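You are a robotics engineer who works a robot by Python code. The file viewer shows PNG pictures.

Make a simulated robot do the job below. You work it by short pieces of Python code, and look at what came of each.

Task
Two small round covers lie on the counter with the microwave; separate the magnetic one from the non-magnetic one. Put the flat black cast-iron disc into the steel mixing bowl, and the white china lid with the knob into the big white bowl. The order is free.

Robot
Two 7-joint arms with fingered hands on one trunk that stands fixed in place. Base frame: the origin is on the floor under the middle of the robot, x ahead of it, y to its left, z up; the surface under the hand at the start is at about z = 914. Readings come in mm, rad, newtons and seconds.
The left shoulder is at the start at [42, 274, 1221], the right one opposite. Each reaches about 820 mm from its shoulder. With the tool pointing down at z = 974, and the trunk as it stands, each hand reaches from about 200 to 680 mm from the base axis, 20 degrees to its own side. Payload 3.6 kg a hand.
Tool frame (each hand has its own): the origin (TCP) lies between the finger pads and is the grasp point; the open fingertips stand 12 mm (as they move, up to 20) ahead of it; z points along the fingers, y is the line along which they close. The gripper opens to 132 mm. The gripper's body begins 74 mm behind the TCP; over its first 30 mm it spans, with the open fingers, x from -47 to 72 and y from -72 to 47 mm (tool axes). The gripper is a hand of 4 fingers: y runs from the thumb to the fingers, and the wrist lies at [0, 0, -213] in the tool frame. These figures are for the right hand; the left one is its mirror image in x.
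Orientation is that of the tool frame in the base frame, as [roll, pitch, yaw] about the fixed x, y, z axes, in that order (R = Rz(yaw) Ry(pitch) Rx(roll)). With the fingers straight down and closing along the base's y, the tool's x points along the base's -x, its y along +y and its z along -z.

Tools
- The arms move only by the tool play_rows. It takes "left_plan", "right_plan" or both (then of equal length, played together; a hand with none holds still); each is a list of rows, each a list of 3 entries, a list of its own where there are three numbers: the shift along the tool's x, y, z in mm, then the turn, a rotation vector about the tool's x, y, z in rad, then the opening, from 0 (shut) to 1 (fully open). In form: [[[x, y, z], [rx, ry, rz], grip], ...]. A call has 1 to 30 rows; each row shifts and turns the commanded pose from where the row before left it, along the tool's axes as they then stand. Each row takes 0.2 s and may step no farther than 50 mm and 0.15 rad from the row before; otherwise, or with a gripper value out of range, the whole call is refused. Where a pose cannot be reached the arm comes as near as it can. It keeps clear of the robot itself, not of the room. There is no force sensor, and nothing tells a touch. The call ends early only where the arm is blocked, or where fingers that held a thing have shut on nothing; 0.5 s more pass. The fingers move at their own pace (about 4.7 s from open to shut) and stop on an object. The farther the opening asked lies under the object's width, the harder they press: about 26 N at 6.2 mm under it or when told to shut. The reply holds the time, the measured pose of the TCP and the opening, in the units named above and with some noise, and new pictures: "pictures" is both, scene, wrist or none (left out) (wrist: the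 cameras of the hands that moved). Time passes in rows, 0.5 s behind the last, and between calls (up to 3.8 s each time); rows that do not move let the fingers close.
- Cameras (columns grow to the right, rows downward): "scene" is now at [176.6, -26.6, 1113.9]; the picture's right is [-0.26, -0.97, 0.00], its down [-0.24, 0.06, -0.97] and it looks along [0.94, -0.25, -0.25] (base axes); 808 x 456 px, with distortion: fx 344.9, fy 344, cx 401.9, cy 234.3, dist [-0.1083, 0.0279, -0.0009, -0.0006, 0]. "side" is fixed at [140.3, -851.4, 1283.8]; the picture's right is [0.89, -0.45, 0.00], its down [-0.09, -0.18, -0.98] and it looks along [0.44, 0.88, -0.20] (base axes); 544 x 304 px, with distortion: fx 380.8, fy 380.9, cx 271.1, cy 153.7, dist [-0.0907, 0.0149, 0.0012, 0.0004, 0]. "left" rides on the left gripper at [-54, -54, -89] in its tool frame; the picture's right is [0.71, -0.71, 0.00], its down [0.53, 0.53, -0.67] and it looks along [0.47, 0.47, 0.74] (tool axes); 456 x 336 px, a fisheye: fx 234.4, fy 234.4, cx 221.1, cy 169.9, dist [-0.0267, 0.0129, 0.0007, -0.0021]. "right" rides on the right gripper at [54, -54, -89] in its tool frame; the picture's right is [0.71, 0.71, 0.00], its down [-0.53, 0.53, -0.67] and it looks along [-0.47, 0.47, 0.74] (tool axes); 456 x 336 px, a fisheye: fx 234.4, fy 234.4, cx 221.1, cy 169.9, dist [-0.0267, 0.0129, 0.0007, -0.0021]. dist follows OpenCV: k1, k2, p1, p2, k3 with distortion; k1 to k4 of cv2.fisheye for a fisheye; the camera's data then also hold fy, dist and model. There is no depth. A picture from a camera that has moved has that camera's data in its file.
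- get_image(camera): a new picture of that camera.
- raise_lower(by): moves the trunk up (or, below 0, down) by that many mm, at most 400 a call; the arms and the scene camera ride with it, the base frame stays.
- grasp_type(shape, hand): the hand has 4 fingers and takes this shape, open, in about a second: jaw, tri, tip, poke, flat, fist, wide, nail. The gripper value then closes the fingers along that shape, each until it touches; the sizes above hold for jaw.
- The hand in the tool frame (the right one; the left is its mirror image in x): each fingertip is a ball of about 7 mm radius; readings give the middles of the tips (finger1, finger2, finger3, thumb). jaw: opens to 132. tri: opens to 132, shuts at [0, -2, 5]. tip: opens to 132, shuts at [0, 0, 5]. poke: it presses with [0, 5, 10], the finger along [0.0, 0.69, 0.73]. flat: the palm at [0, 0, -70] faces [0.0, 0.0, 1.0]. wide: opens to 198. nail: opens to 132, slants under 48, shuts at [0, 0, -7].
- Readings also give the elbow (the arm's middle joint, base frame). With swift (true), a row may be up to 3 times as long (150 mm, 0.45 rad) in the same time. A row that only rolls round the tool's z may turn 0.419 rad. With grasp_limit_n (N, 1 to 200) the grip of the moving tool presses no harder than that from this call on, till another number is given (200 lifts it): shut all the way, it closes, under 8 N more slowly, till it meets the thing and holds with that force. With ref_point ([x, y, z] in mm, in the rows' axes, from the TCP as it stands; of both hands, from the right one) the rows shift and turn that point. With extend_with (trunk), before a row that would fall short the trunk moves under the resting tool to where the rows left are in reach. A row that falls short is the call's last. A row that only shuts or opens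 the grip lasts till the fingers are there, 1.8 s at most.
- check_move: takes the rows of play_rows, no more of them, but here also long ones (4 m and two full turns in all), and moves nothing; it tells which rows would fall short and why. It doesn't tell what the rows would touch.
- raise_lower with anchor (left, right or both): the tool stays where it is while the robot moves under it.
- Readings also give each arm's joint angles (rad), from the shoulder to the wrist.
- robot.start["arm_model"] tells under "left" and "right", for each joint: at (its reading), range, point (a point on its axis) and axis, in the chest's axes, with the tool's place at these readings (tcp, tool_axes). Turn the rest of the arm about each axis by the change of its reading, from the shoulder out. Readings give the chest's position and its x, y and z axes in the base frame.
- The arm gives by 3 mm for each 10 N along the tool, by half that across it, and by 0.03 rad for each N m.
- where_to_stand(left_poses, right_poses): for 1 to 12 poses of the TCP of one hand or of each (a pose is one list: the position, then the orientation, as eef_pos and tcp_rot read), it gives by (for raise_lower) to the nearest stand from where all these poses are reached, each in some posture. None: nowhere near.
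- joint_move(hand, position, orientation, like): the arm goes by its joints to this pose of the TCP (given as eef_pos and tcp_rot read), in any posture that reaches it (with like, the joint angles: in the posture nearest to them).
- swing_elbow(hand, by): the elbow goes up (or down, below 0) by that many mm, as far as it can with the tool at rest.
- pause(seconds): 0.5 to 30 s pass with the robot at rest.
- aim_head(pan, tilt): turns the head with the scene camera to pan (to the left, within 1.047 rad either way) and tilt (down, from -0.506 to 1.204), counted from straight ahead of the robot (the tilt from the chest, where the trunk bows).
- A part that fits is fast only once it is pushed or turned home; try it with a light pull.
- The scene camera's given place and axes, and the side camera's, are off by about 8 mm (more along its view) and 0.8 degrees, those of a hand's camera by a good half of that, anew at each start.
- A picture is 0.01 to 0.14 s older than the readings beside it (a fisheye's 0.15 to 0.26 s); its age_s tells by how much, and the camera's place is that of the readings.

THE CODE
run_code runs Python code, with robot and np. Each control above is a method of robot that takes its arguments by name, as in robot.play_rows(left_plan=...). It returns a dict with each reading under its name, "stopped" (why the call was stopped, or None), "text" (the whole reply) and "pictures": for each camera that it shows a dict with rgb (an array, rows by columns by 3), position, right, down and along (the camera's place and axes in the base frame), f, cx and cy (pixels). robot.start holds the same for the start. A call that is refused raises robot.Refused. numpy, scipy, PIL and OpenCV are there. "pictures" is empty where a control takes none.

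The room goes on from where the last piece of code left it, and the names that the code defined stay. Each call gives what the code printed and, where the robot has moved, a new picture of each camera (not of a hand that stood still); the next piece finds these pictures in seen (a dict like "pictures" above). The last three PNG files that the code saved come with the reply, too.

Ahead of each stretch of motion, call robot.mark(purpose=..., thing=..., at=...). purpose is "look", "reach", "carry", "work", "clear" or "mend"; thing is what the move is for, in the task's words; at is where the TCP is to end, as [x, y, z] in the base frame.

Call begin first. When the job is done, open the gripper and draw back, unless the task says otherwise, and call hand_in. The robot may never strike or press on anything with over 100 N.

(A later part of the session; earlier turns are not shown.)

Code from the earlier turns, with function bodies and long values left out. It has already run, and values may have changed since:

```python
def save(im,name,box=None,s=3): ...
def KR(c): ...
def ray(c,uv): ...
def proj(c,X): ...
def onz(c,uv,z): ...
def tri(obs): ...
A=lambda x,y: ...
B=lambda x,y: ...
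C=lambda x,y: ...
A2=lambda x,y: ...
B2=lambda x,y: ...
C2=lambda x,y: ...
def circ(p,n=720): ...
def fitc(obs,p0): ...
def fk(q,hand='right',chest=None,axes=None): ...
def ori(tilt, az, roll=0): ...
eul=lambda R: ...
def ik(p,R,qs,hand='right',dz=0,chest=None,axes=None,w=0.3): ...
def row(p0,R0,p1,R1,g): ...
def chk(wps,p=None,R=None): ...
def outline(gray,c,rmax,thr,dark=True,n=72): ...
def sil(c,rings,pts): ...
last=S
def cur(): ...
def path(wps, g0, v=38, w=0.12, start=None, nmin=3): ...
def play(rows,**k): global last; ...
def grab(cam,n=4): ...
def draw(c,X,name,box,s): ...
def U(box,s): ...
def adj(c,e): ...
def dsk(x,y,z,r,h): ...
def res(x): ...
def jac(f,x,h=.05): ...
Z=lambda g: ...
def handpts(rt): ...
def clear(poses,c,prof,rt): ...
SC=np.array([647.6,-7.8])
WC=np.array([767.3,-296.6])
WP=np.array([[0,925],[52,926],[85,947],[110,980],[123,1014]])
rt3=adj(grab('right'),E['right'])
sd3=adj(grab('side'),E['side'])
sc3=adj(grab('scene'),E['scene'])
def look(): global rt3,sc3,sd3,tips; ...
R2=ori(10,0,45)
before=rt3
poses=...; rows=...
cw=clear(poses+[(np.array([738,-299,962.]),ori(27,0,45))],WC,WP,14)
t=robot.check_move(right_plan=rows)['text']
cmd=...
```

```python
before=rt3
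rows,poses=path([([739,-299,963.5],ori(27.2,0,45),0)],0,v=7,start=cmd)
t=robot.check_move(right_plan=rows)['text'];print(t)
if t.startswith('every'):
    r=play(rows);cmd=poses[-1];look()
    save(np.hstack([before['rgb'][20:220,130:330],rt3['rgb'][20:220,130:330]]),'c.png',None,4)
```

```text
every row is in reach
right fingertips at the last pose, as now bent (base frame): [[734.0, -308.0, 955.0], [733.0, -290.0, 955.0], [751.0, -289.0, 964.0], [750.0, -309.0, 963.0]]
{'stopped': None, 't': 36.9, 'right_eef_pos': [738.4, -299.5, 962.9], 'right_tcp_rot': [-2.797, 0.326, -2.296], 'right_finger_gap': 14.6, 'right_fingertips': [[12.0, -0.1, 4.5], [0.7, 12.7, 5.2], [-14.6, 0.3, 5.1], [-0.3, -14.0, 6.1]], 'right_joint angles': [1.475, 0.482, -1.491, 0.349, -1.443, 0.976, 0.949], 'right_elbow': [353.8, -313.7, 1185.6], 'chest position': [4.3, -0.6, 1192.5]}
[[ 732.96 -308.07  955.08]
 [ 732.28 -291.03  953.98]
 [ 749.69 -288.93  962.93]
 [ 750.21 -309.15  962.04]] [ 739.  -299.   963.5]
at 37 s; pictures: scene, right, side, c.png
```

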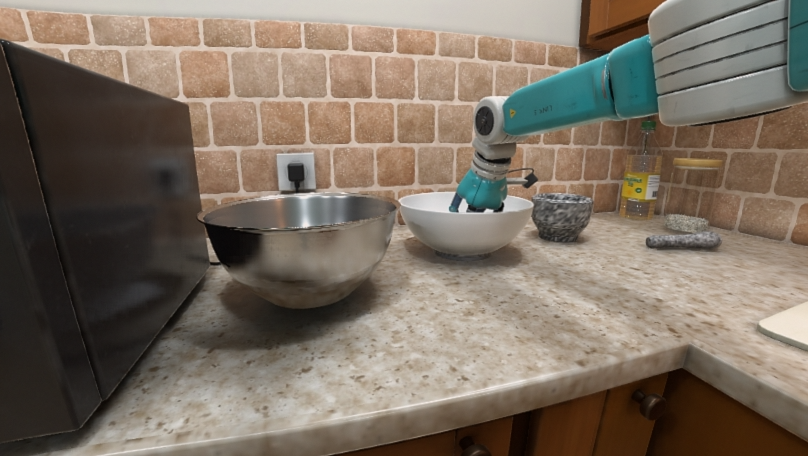

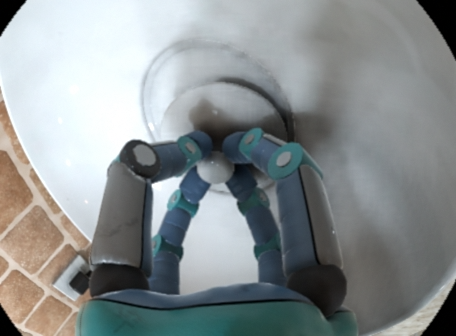

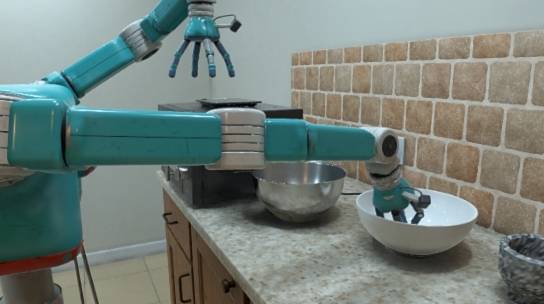

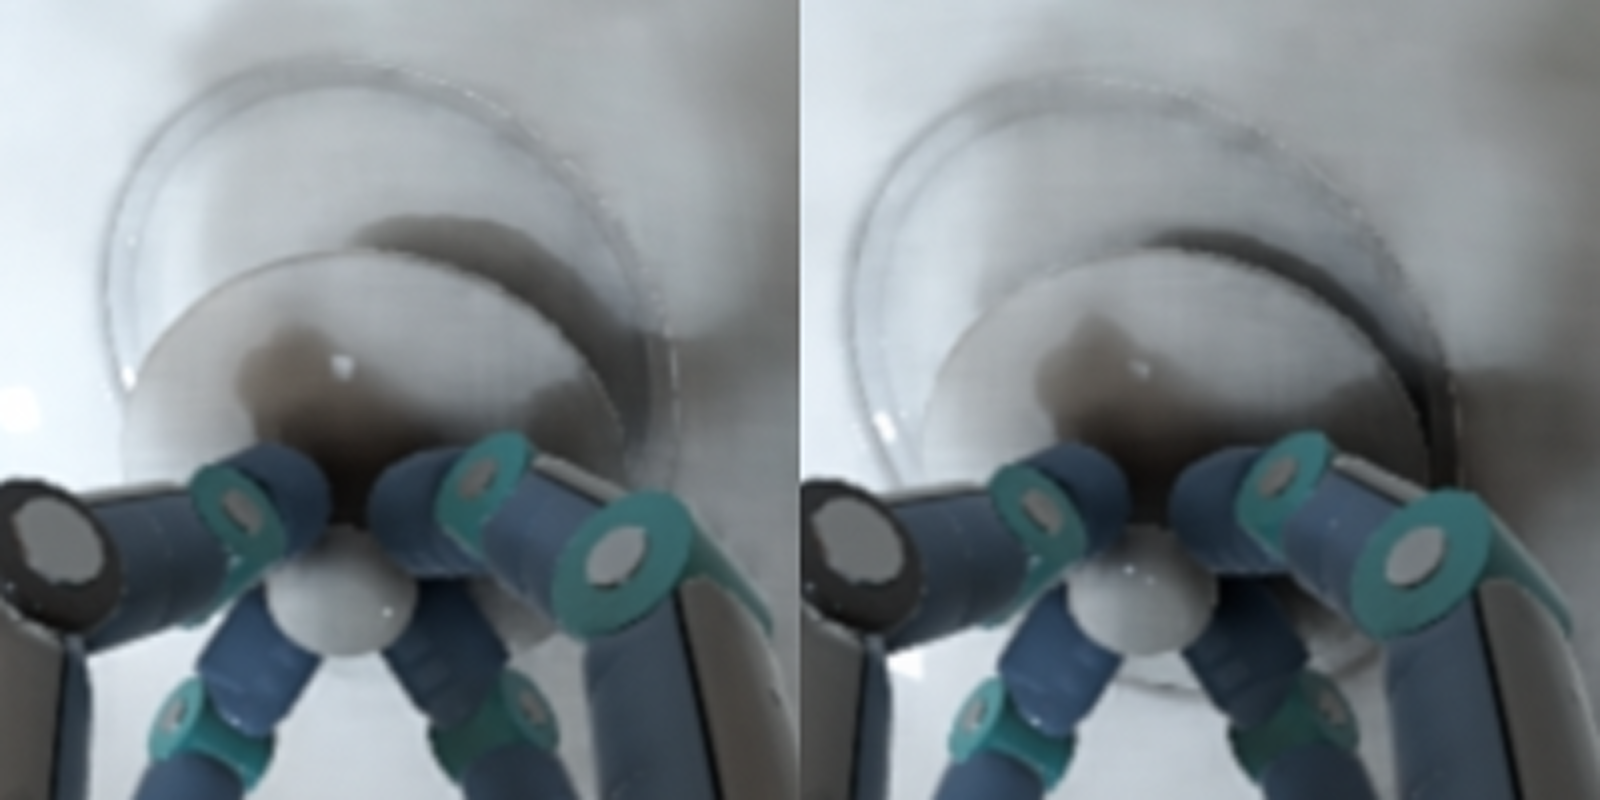

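```python
rows,poses=path([([739.5,-299,959.5],ori(27.4,0,45),0)],0,v=7,start=cmd,nmin=2)
r=play(rows);cmd=poses[-1]
robot.mark(purpose='clear',thing='white china lid with the knob',at=[739.5,-299,959.5])
r=play([Z(.33)]);look()
save(rt3['rgb'],'c.png',(100,20,350,270),4)
```

```text
{'stopped': None, 't': 38.0, 'right_eef_pos': [740.3, -299.7, 961.5], 'right_tcp_rot': [-2.793, 0.336, -2.293], 'right_finger_gap': 14.7, 'right_fingertips': [[12.0, -0.1, 4.5], [0.7, 12.7, 5.2], [-14.6, 0.3, 5.1], [-0.3, -14.0, 6.1]], 'right_joint angles': [1.47, 0.497, -1.492, 0.382, -1.449, 0.958, 0.969], 'right_elbow': [352.9, -318.7, 1186.0], 'chest position': [3.7, -0.5, 1192.6]}
{'stopped': None, 't': 39.2, 'right_eef_pos': [739.2, -298.9, 959.0], 'right_tcp_rot': [-2.792, 0.336, -2.293], 'right_finger_gap': 42.8, 'right_fingertips': [[27.9, 0.1, 5.2], [-0.3, 28.0, 5.0], [-27.7, -0.7, 5.5], [-0.7, -27.2, 4.7]], 'right_joint angles': [1.466, 0.496, -1.494, 0.382, -1.449, 0.955, 0.97], 'right_elbow': [356.3, -317.1, 1185.1], 'chest position': [4.2, -0.7, 1192.5]}
[[ 724.13 -318.56  945.16]
 [ 724.05 -278.9   945.61]
 [ 759.47 -279.74  963.48]
 [ 758.95 -317.57  963.86]] [ 739.5 -299.   959.5]
at 39 s; pictures: scene, right, side, c.png
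```

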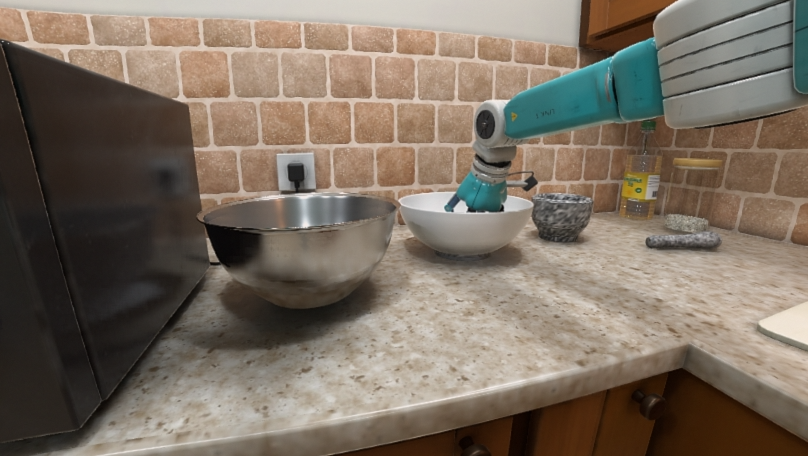

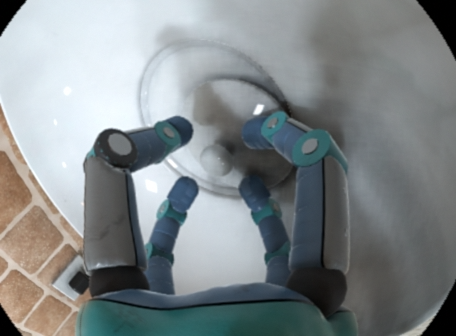

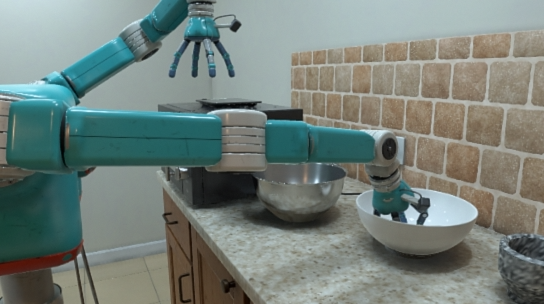

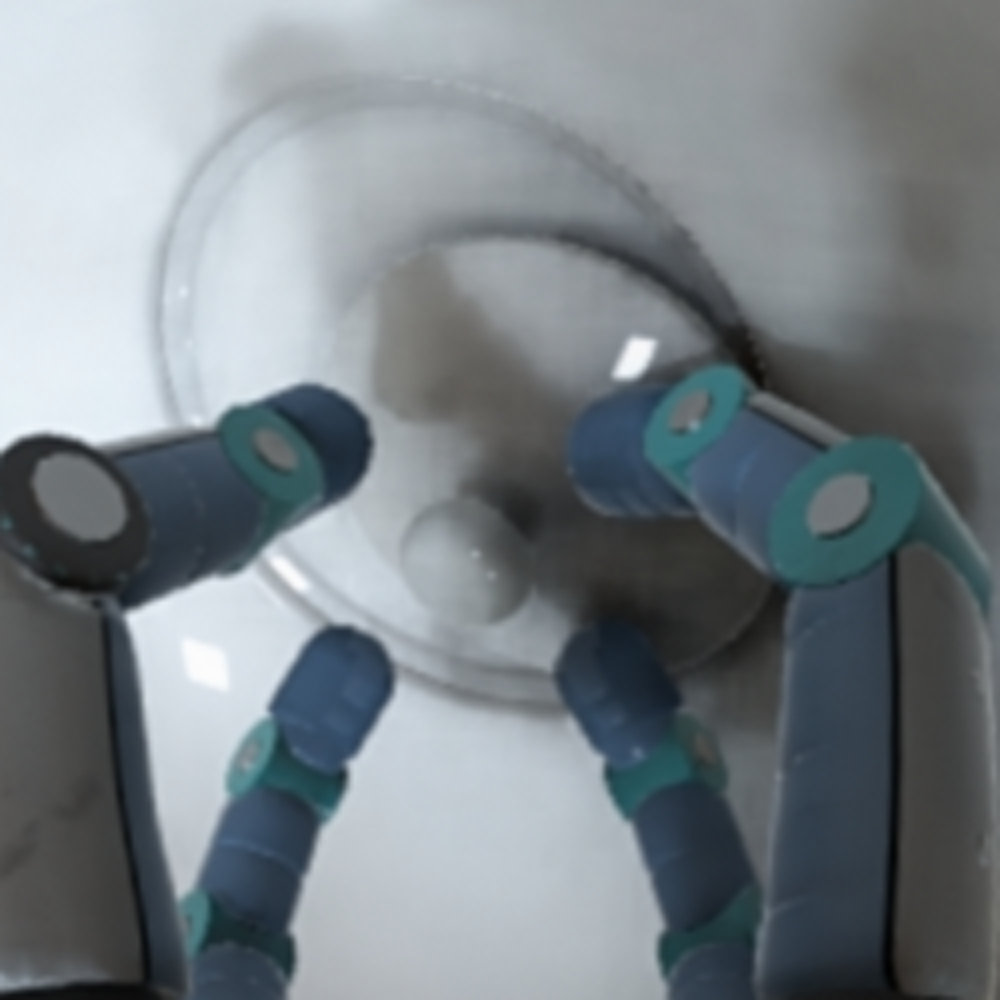

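```python
robot.mark(purpose='clear',thing='white china lid with the knob',at=[620,-270,1200])
rows,poses=path([([731,-299,995],ori(27.4,0,45),.33,20),([700,-295,1080],ori(25,0,45),.48),([620,-270,1200],ori(16,0,45),.85)],.33,start=cmd)
cw=clear(poses,WC,WP,36);t=robot.check_move(right_plan=rows)['text'];print(len(rows),cw,t)
if t.startswith('every') and cw[2:].min()>10:
    r=play(rows);cmd=poses[-1];look()
    M=np.vstack([circ([*WC,1014.4,125],60),circ([*SC,1038,128],60)])
    draw(sc3,M,'a.png',(180,150,610,330),3);save(rt3['rgb'],'c.png',None,3)
```

```text
11 [  3.   8.  12.  18.  35.  58.  83. 111. 142. 162. 173.] every row is in reach
right fingertips at the last pose, as now bent (base frame): [[602.0, -291.0, 1189.0], [602.0, -251.0, 1189.0], [640.0, -251.0, 1200.0], [640.0, -291.0, 1200.0]]
{'stopped': None, 't': 41.9, 'right_eef_pos': [621.8, -270.0, 1200.5], 'right_tcp_rot': [-2.942, 0.193, -2.337], 'right_finger_gap': 108.4, 'right_fingertips': [[63.0, 0.0, 5.6], [0.5, 62.5, 5.1], [-61.9, -0.2, 5.0], [-0.1, -61.7, 6.3]], 'right_joint angles': [1.881, 0.885, -1.482, 1.019, -1.358, 1.529, 1.312], 'right_elbow': [305.1, -392.6, 1340.9], 'chest position': [4.1, -0.8, 1192.5]}
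[[ 580.46 -314.56 1183.03]
 [ 580.36 -226.17 1183.34]
 [ 665.43 -226.38 1207.6 ]
 [ 665.54 -313.57 1206.47]] [ 620. -270. 1200.]
at 42 s; pictures: scene, right, side, a.png, c.png
```

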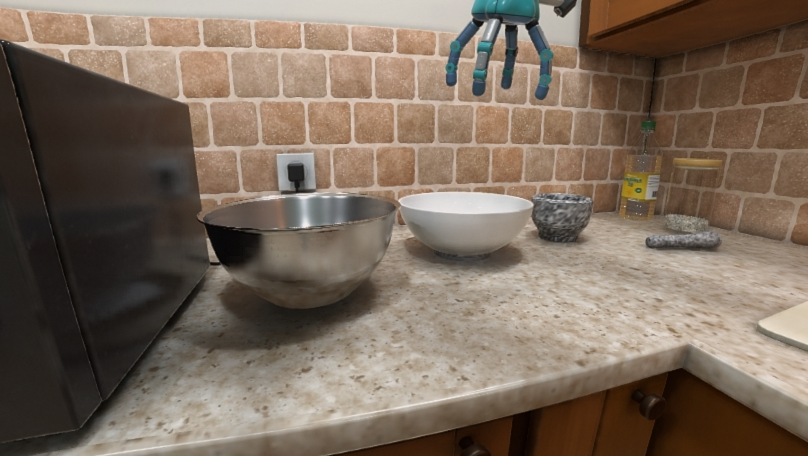

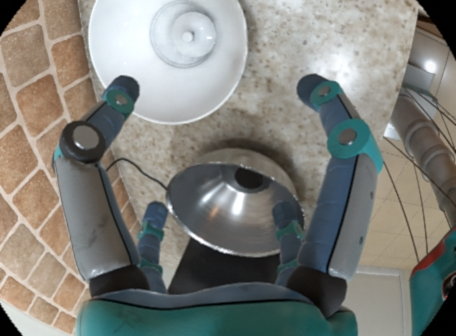

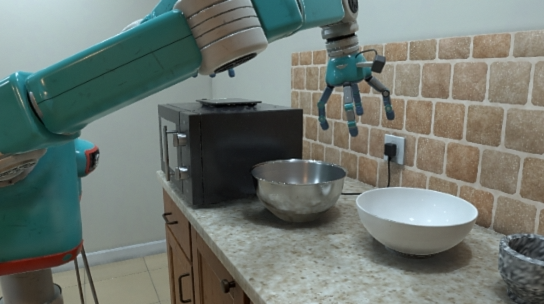

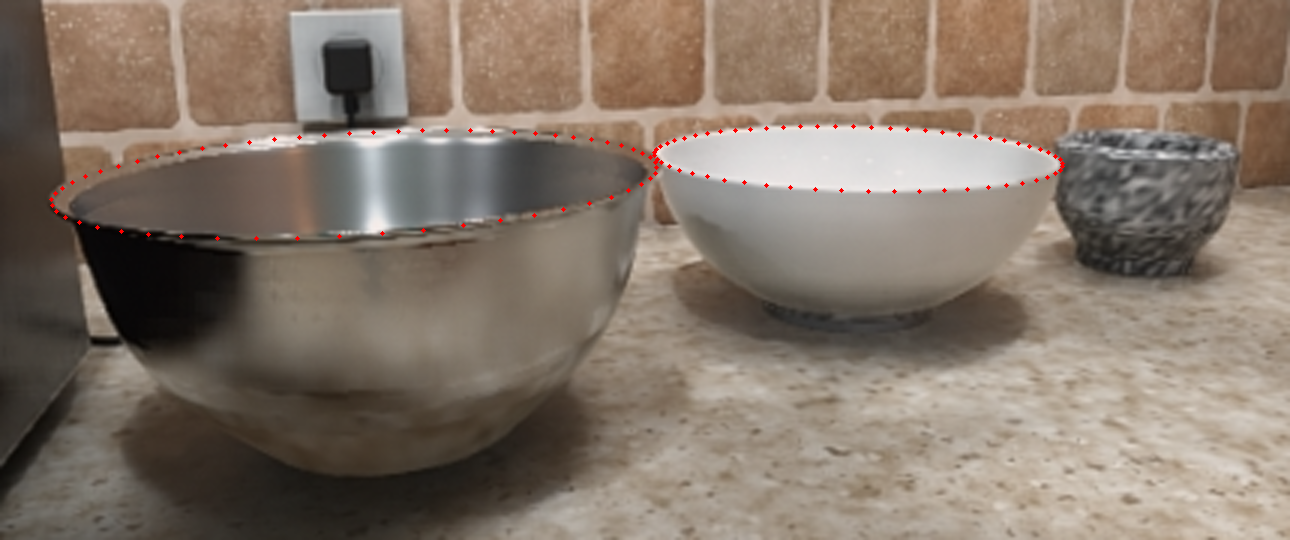

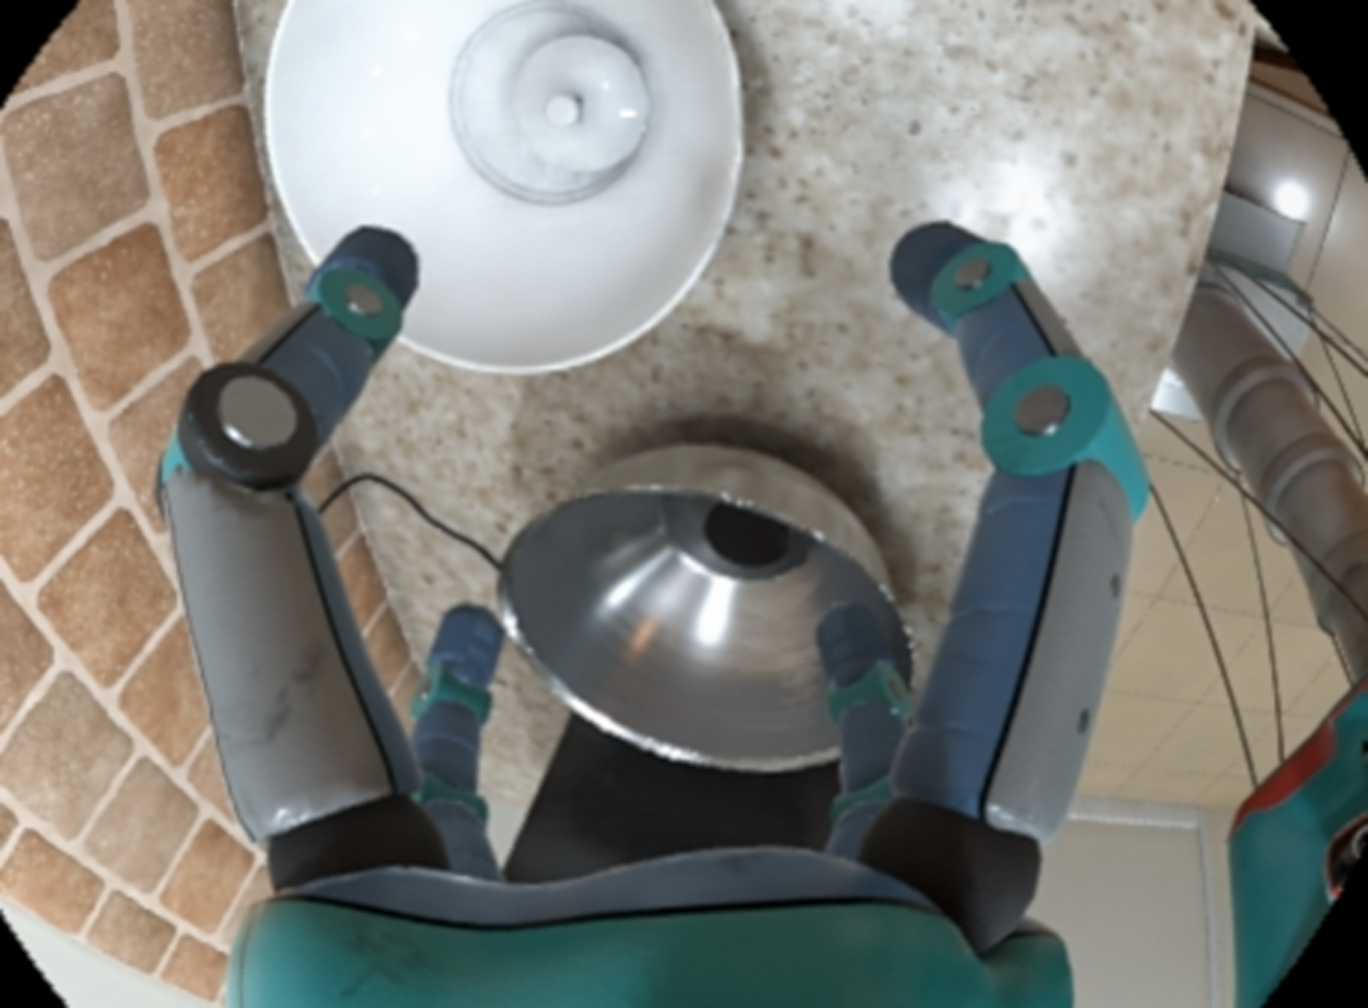

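Request:
hand_in()

```text
Handed in.
```

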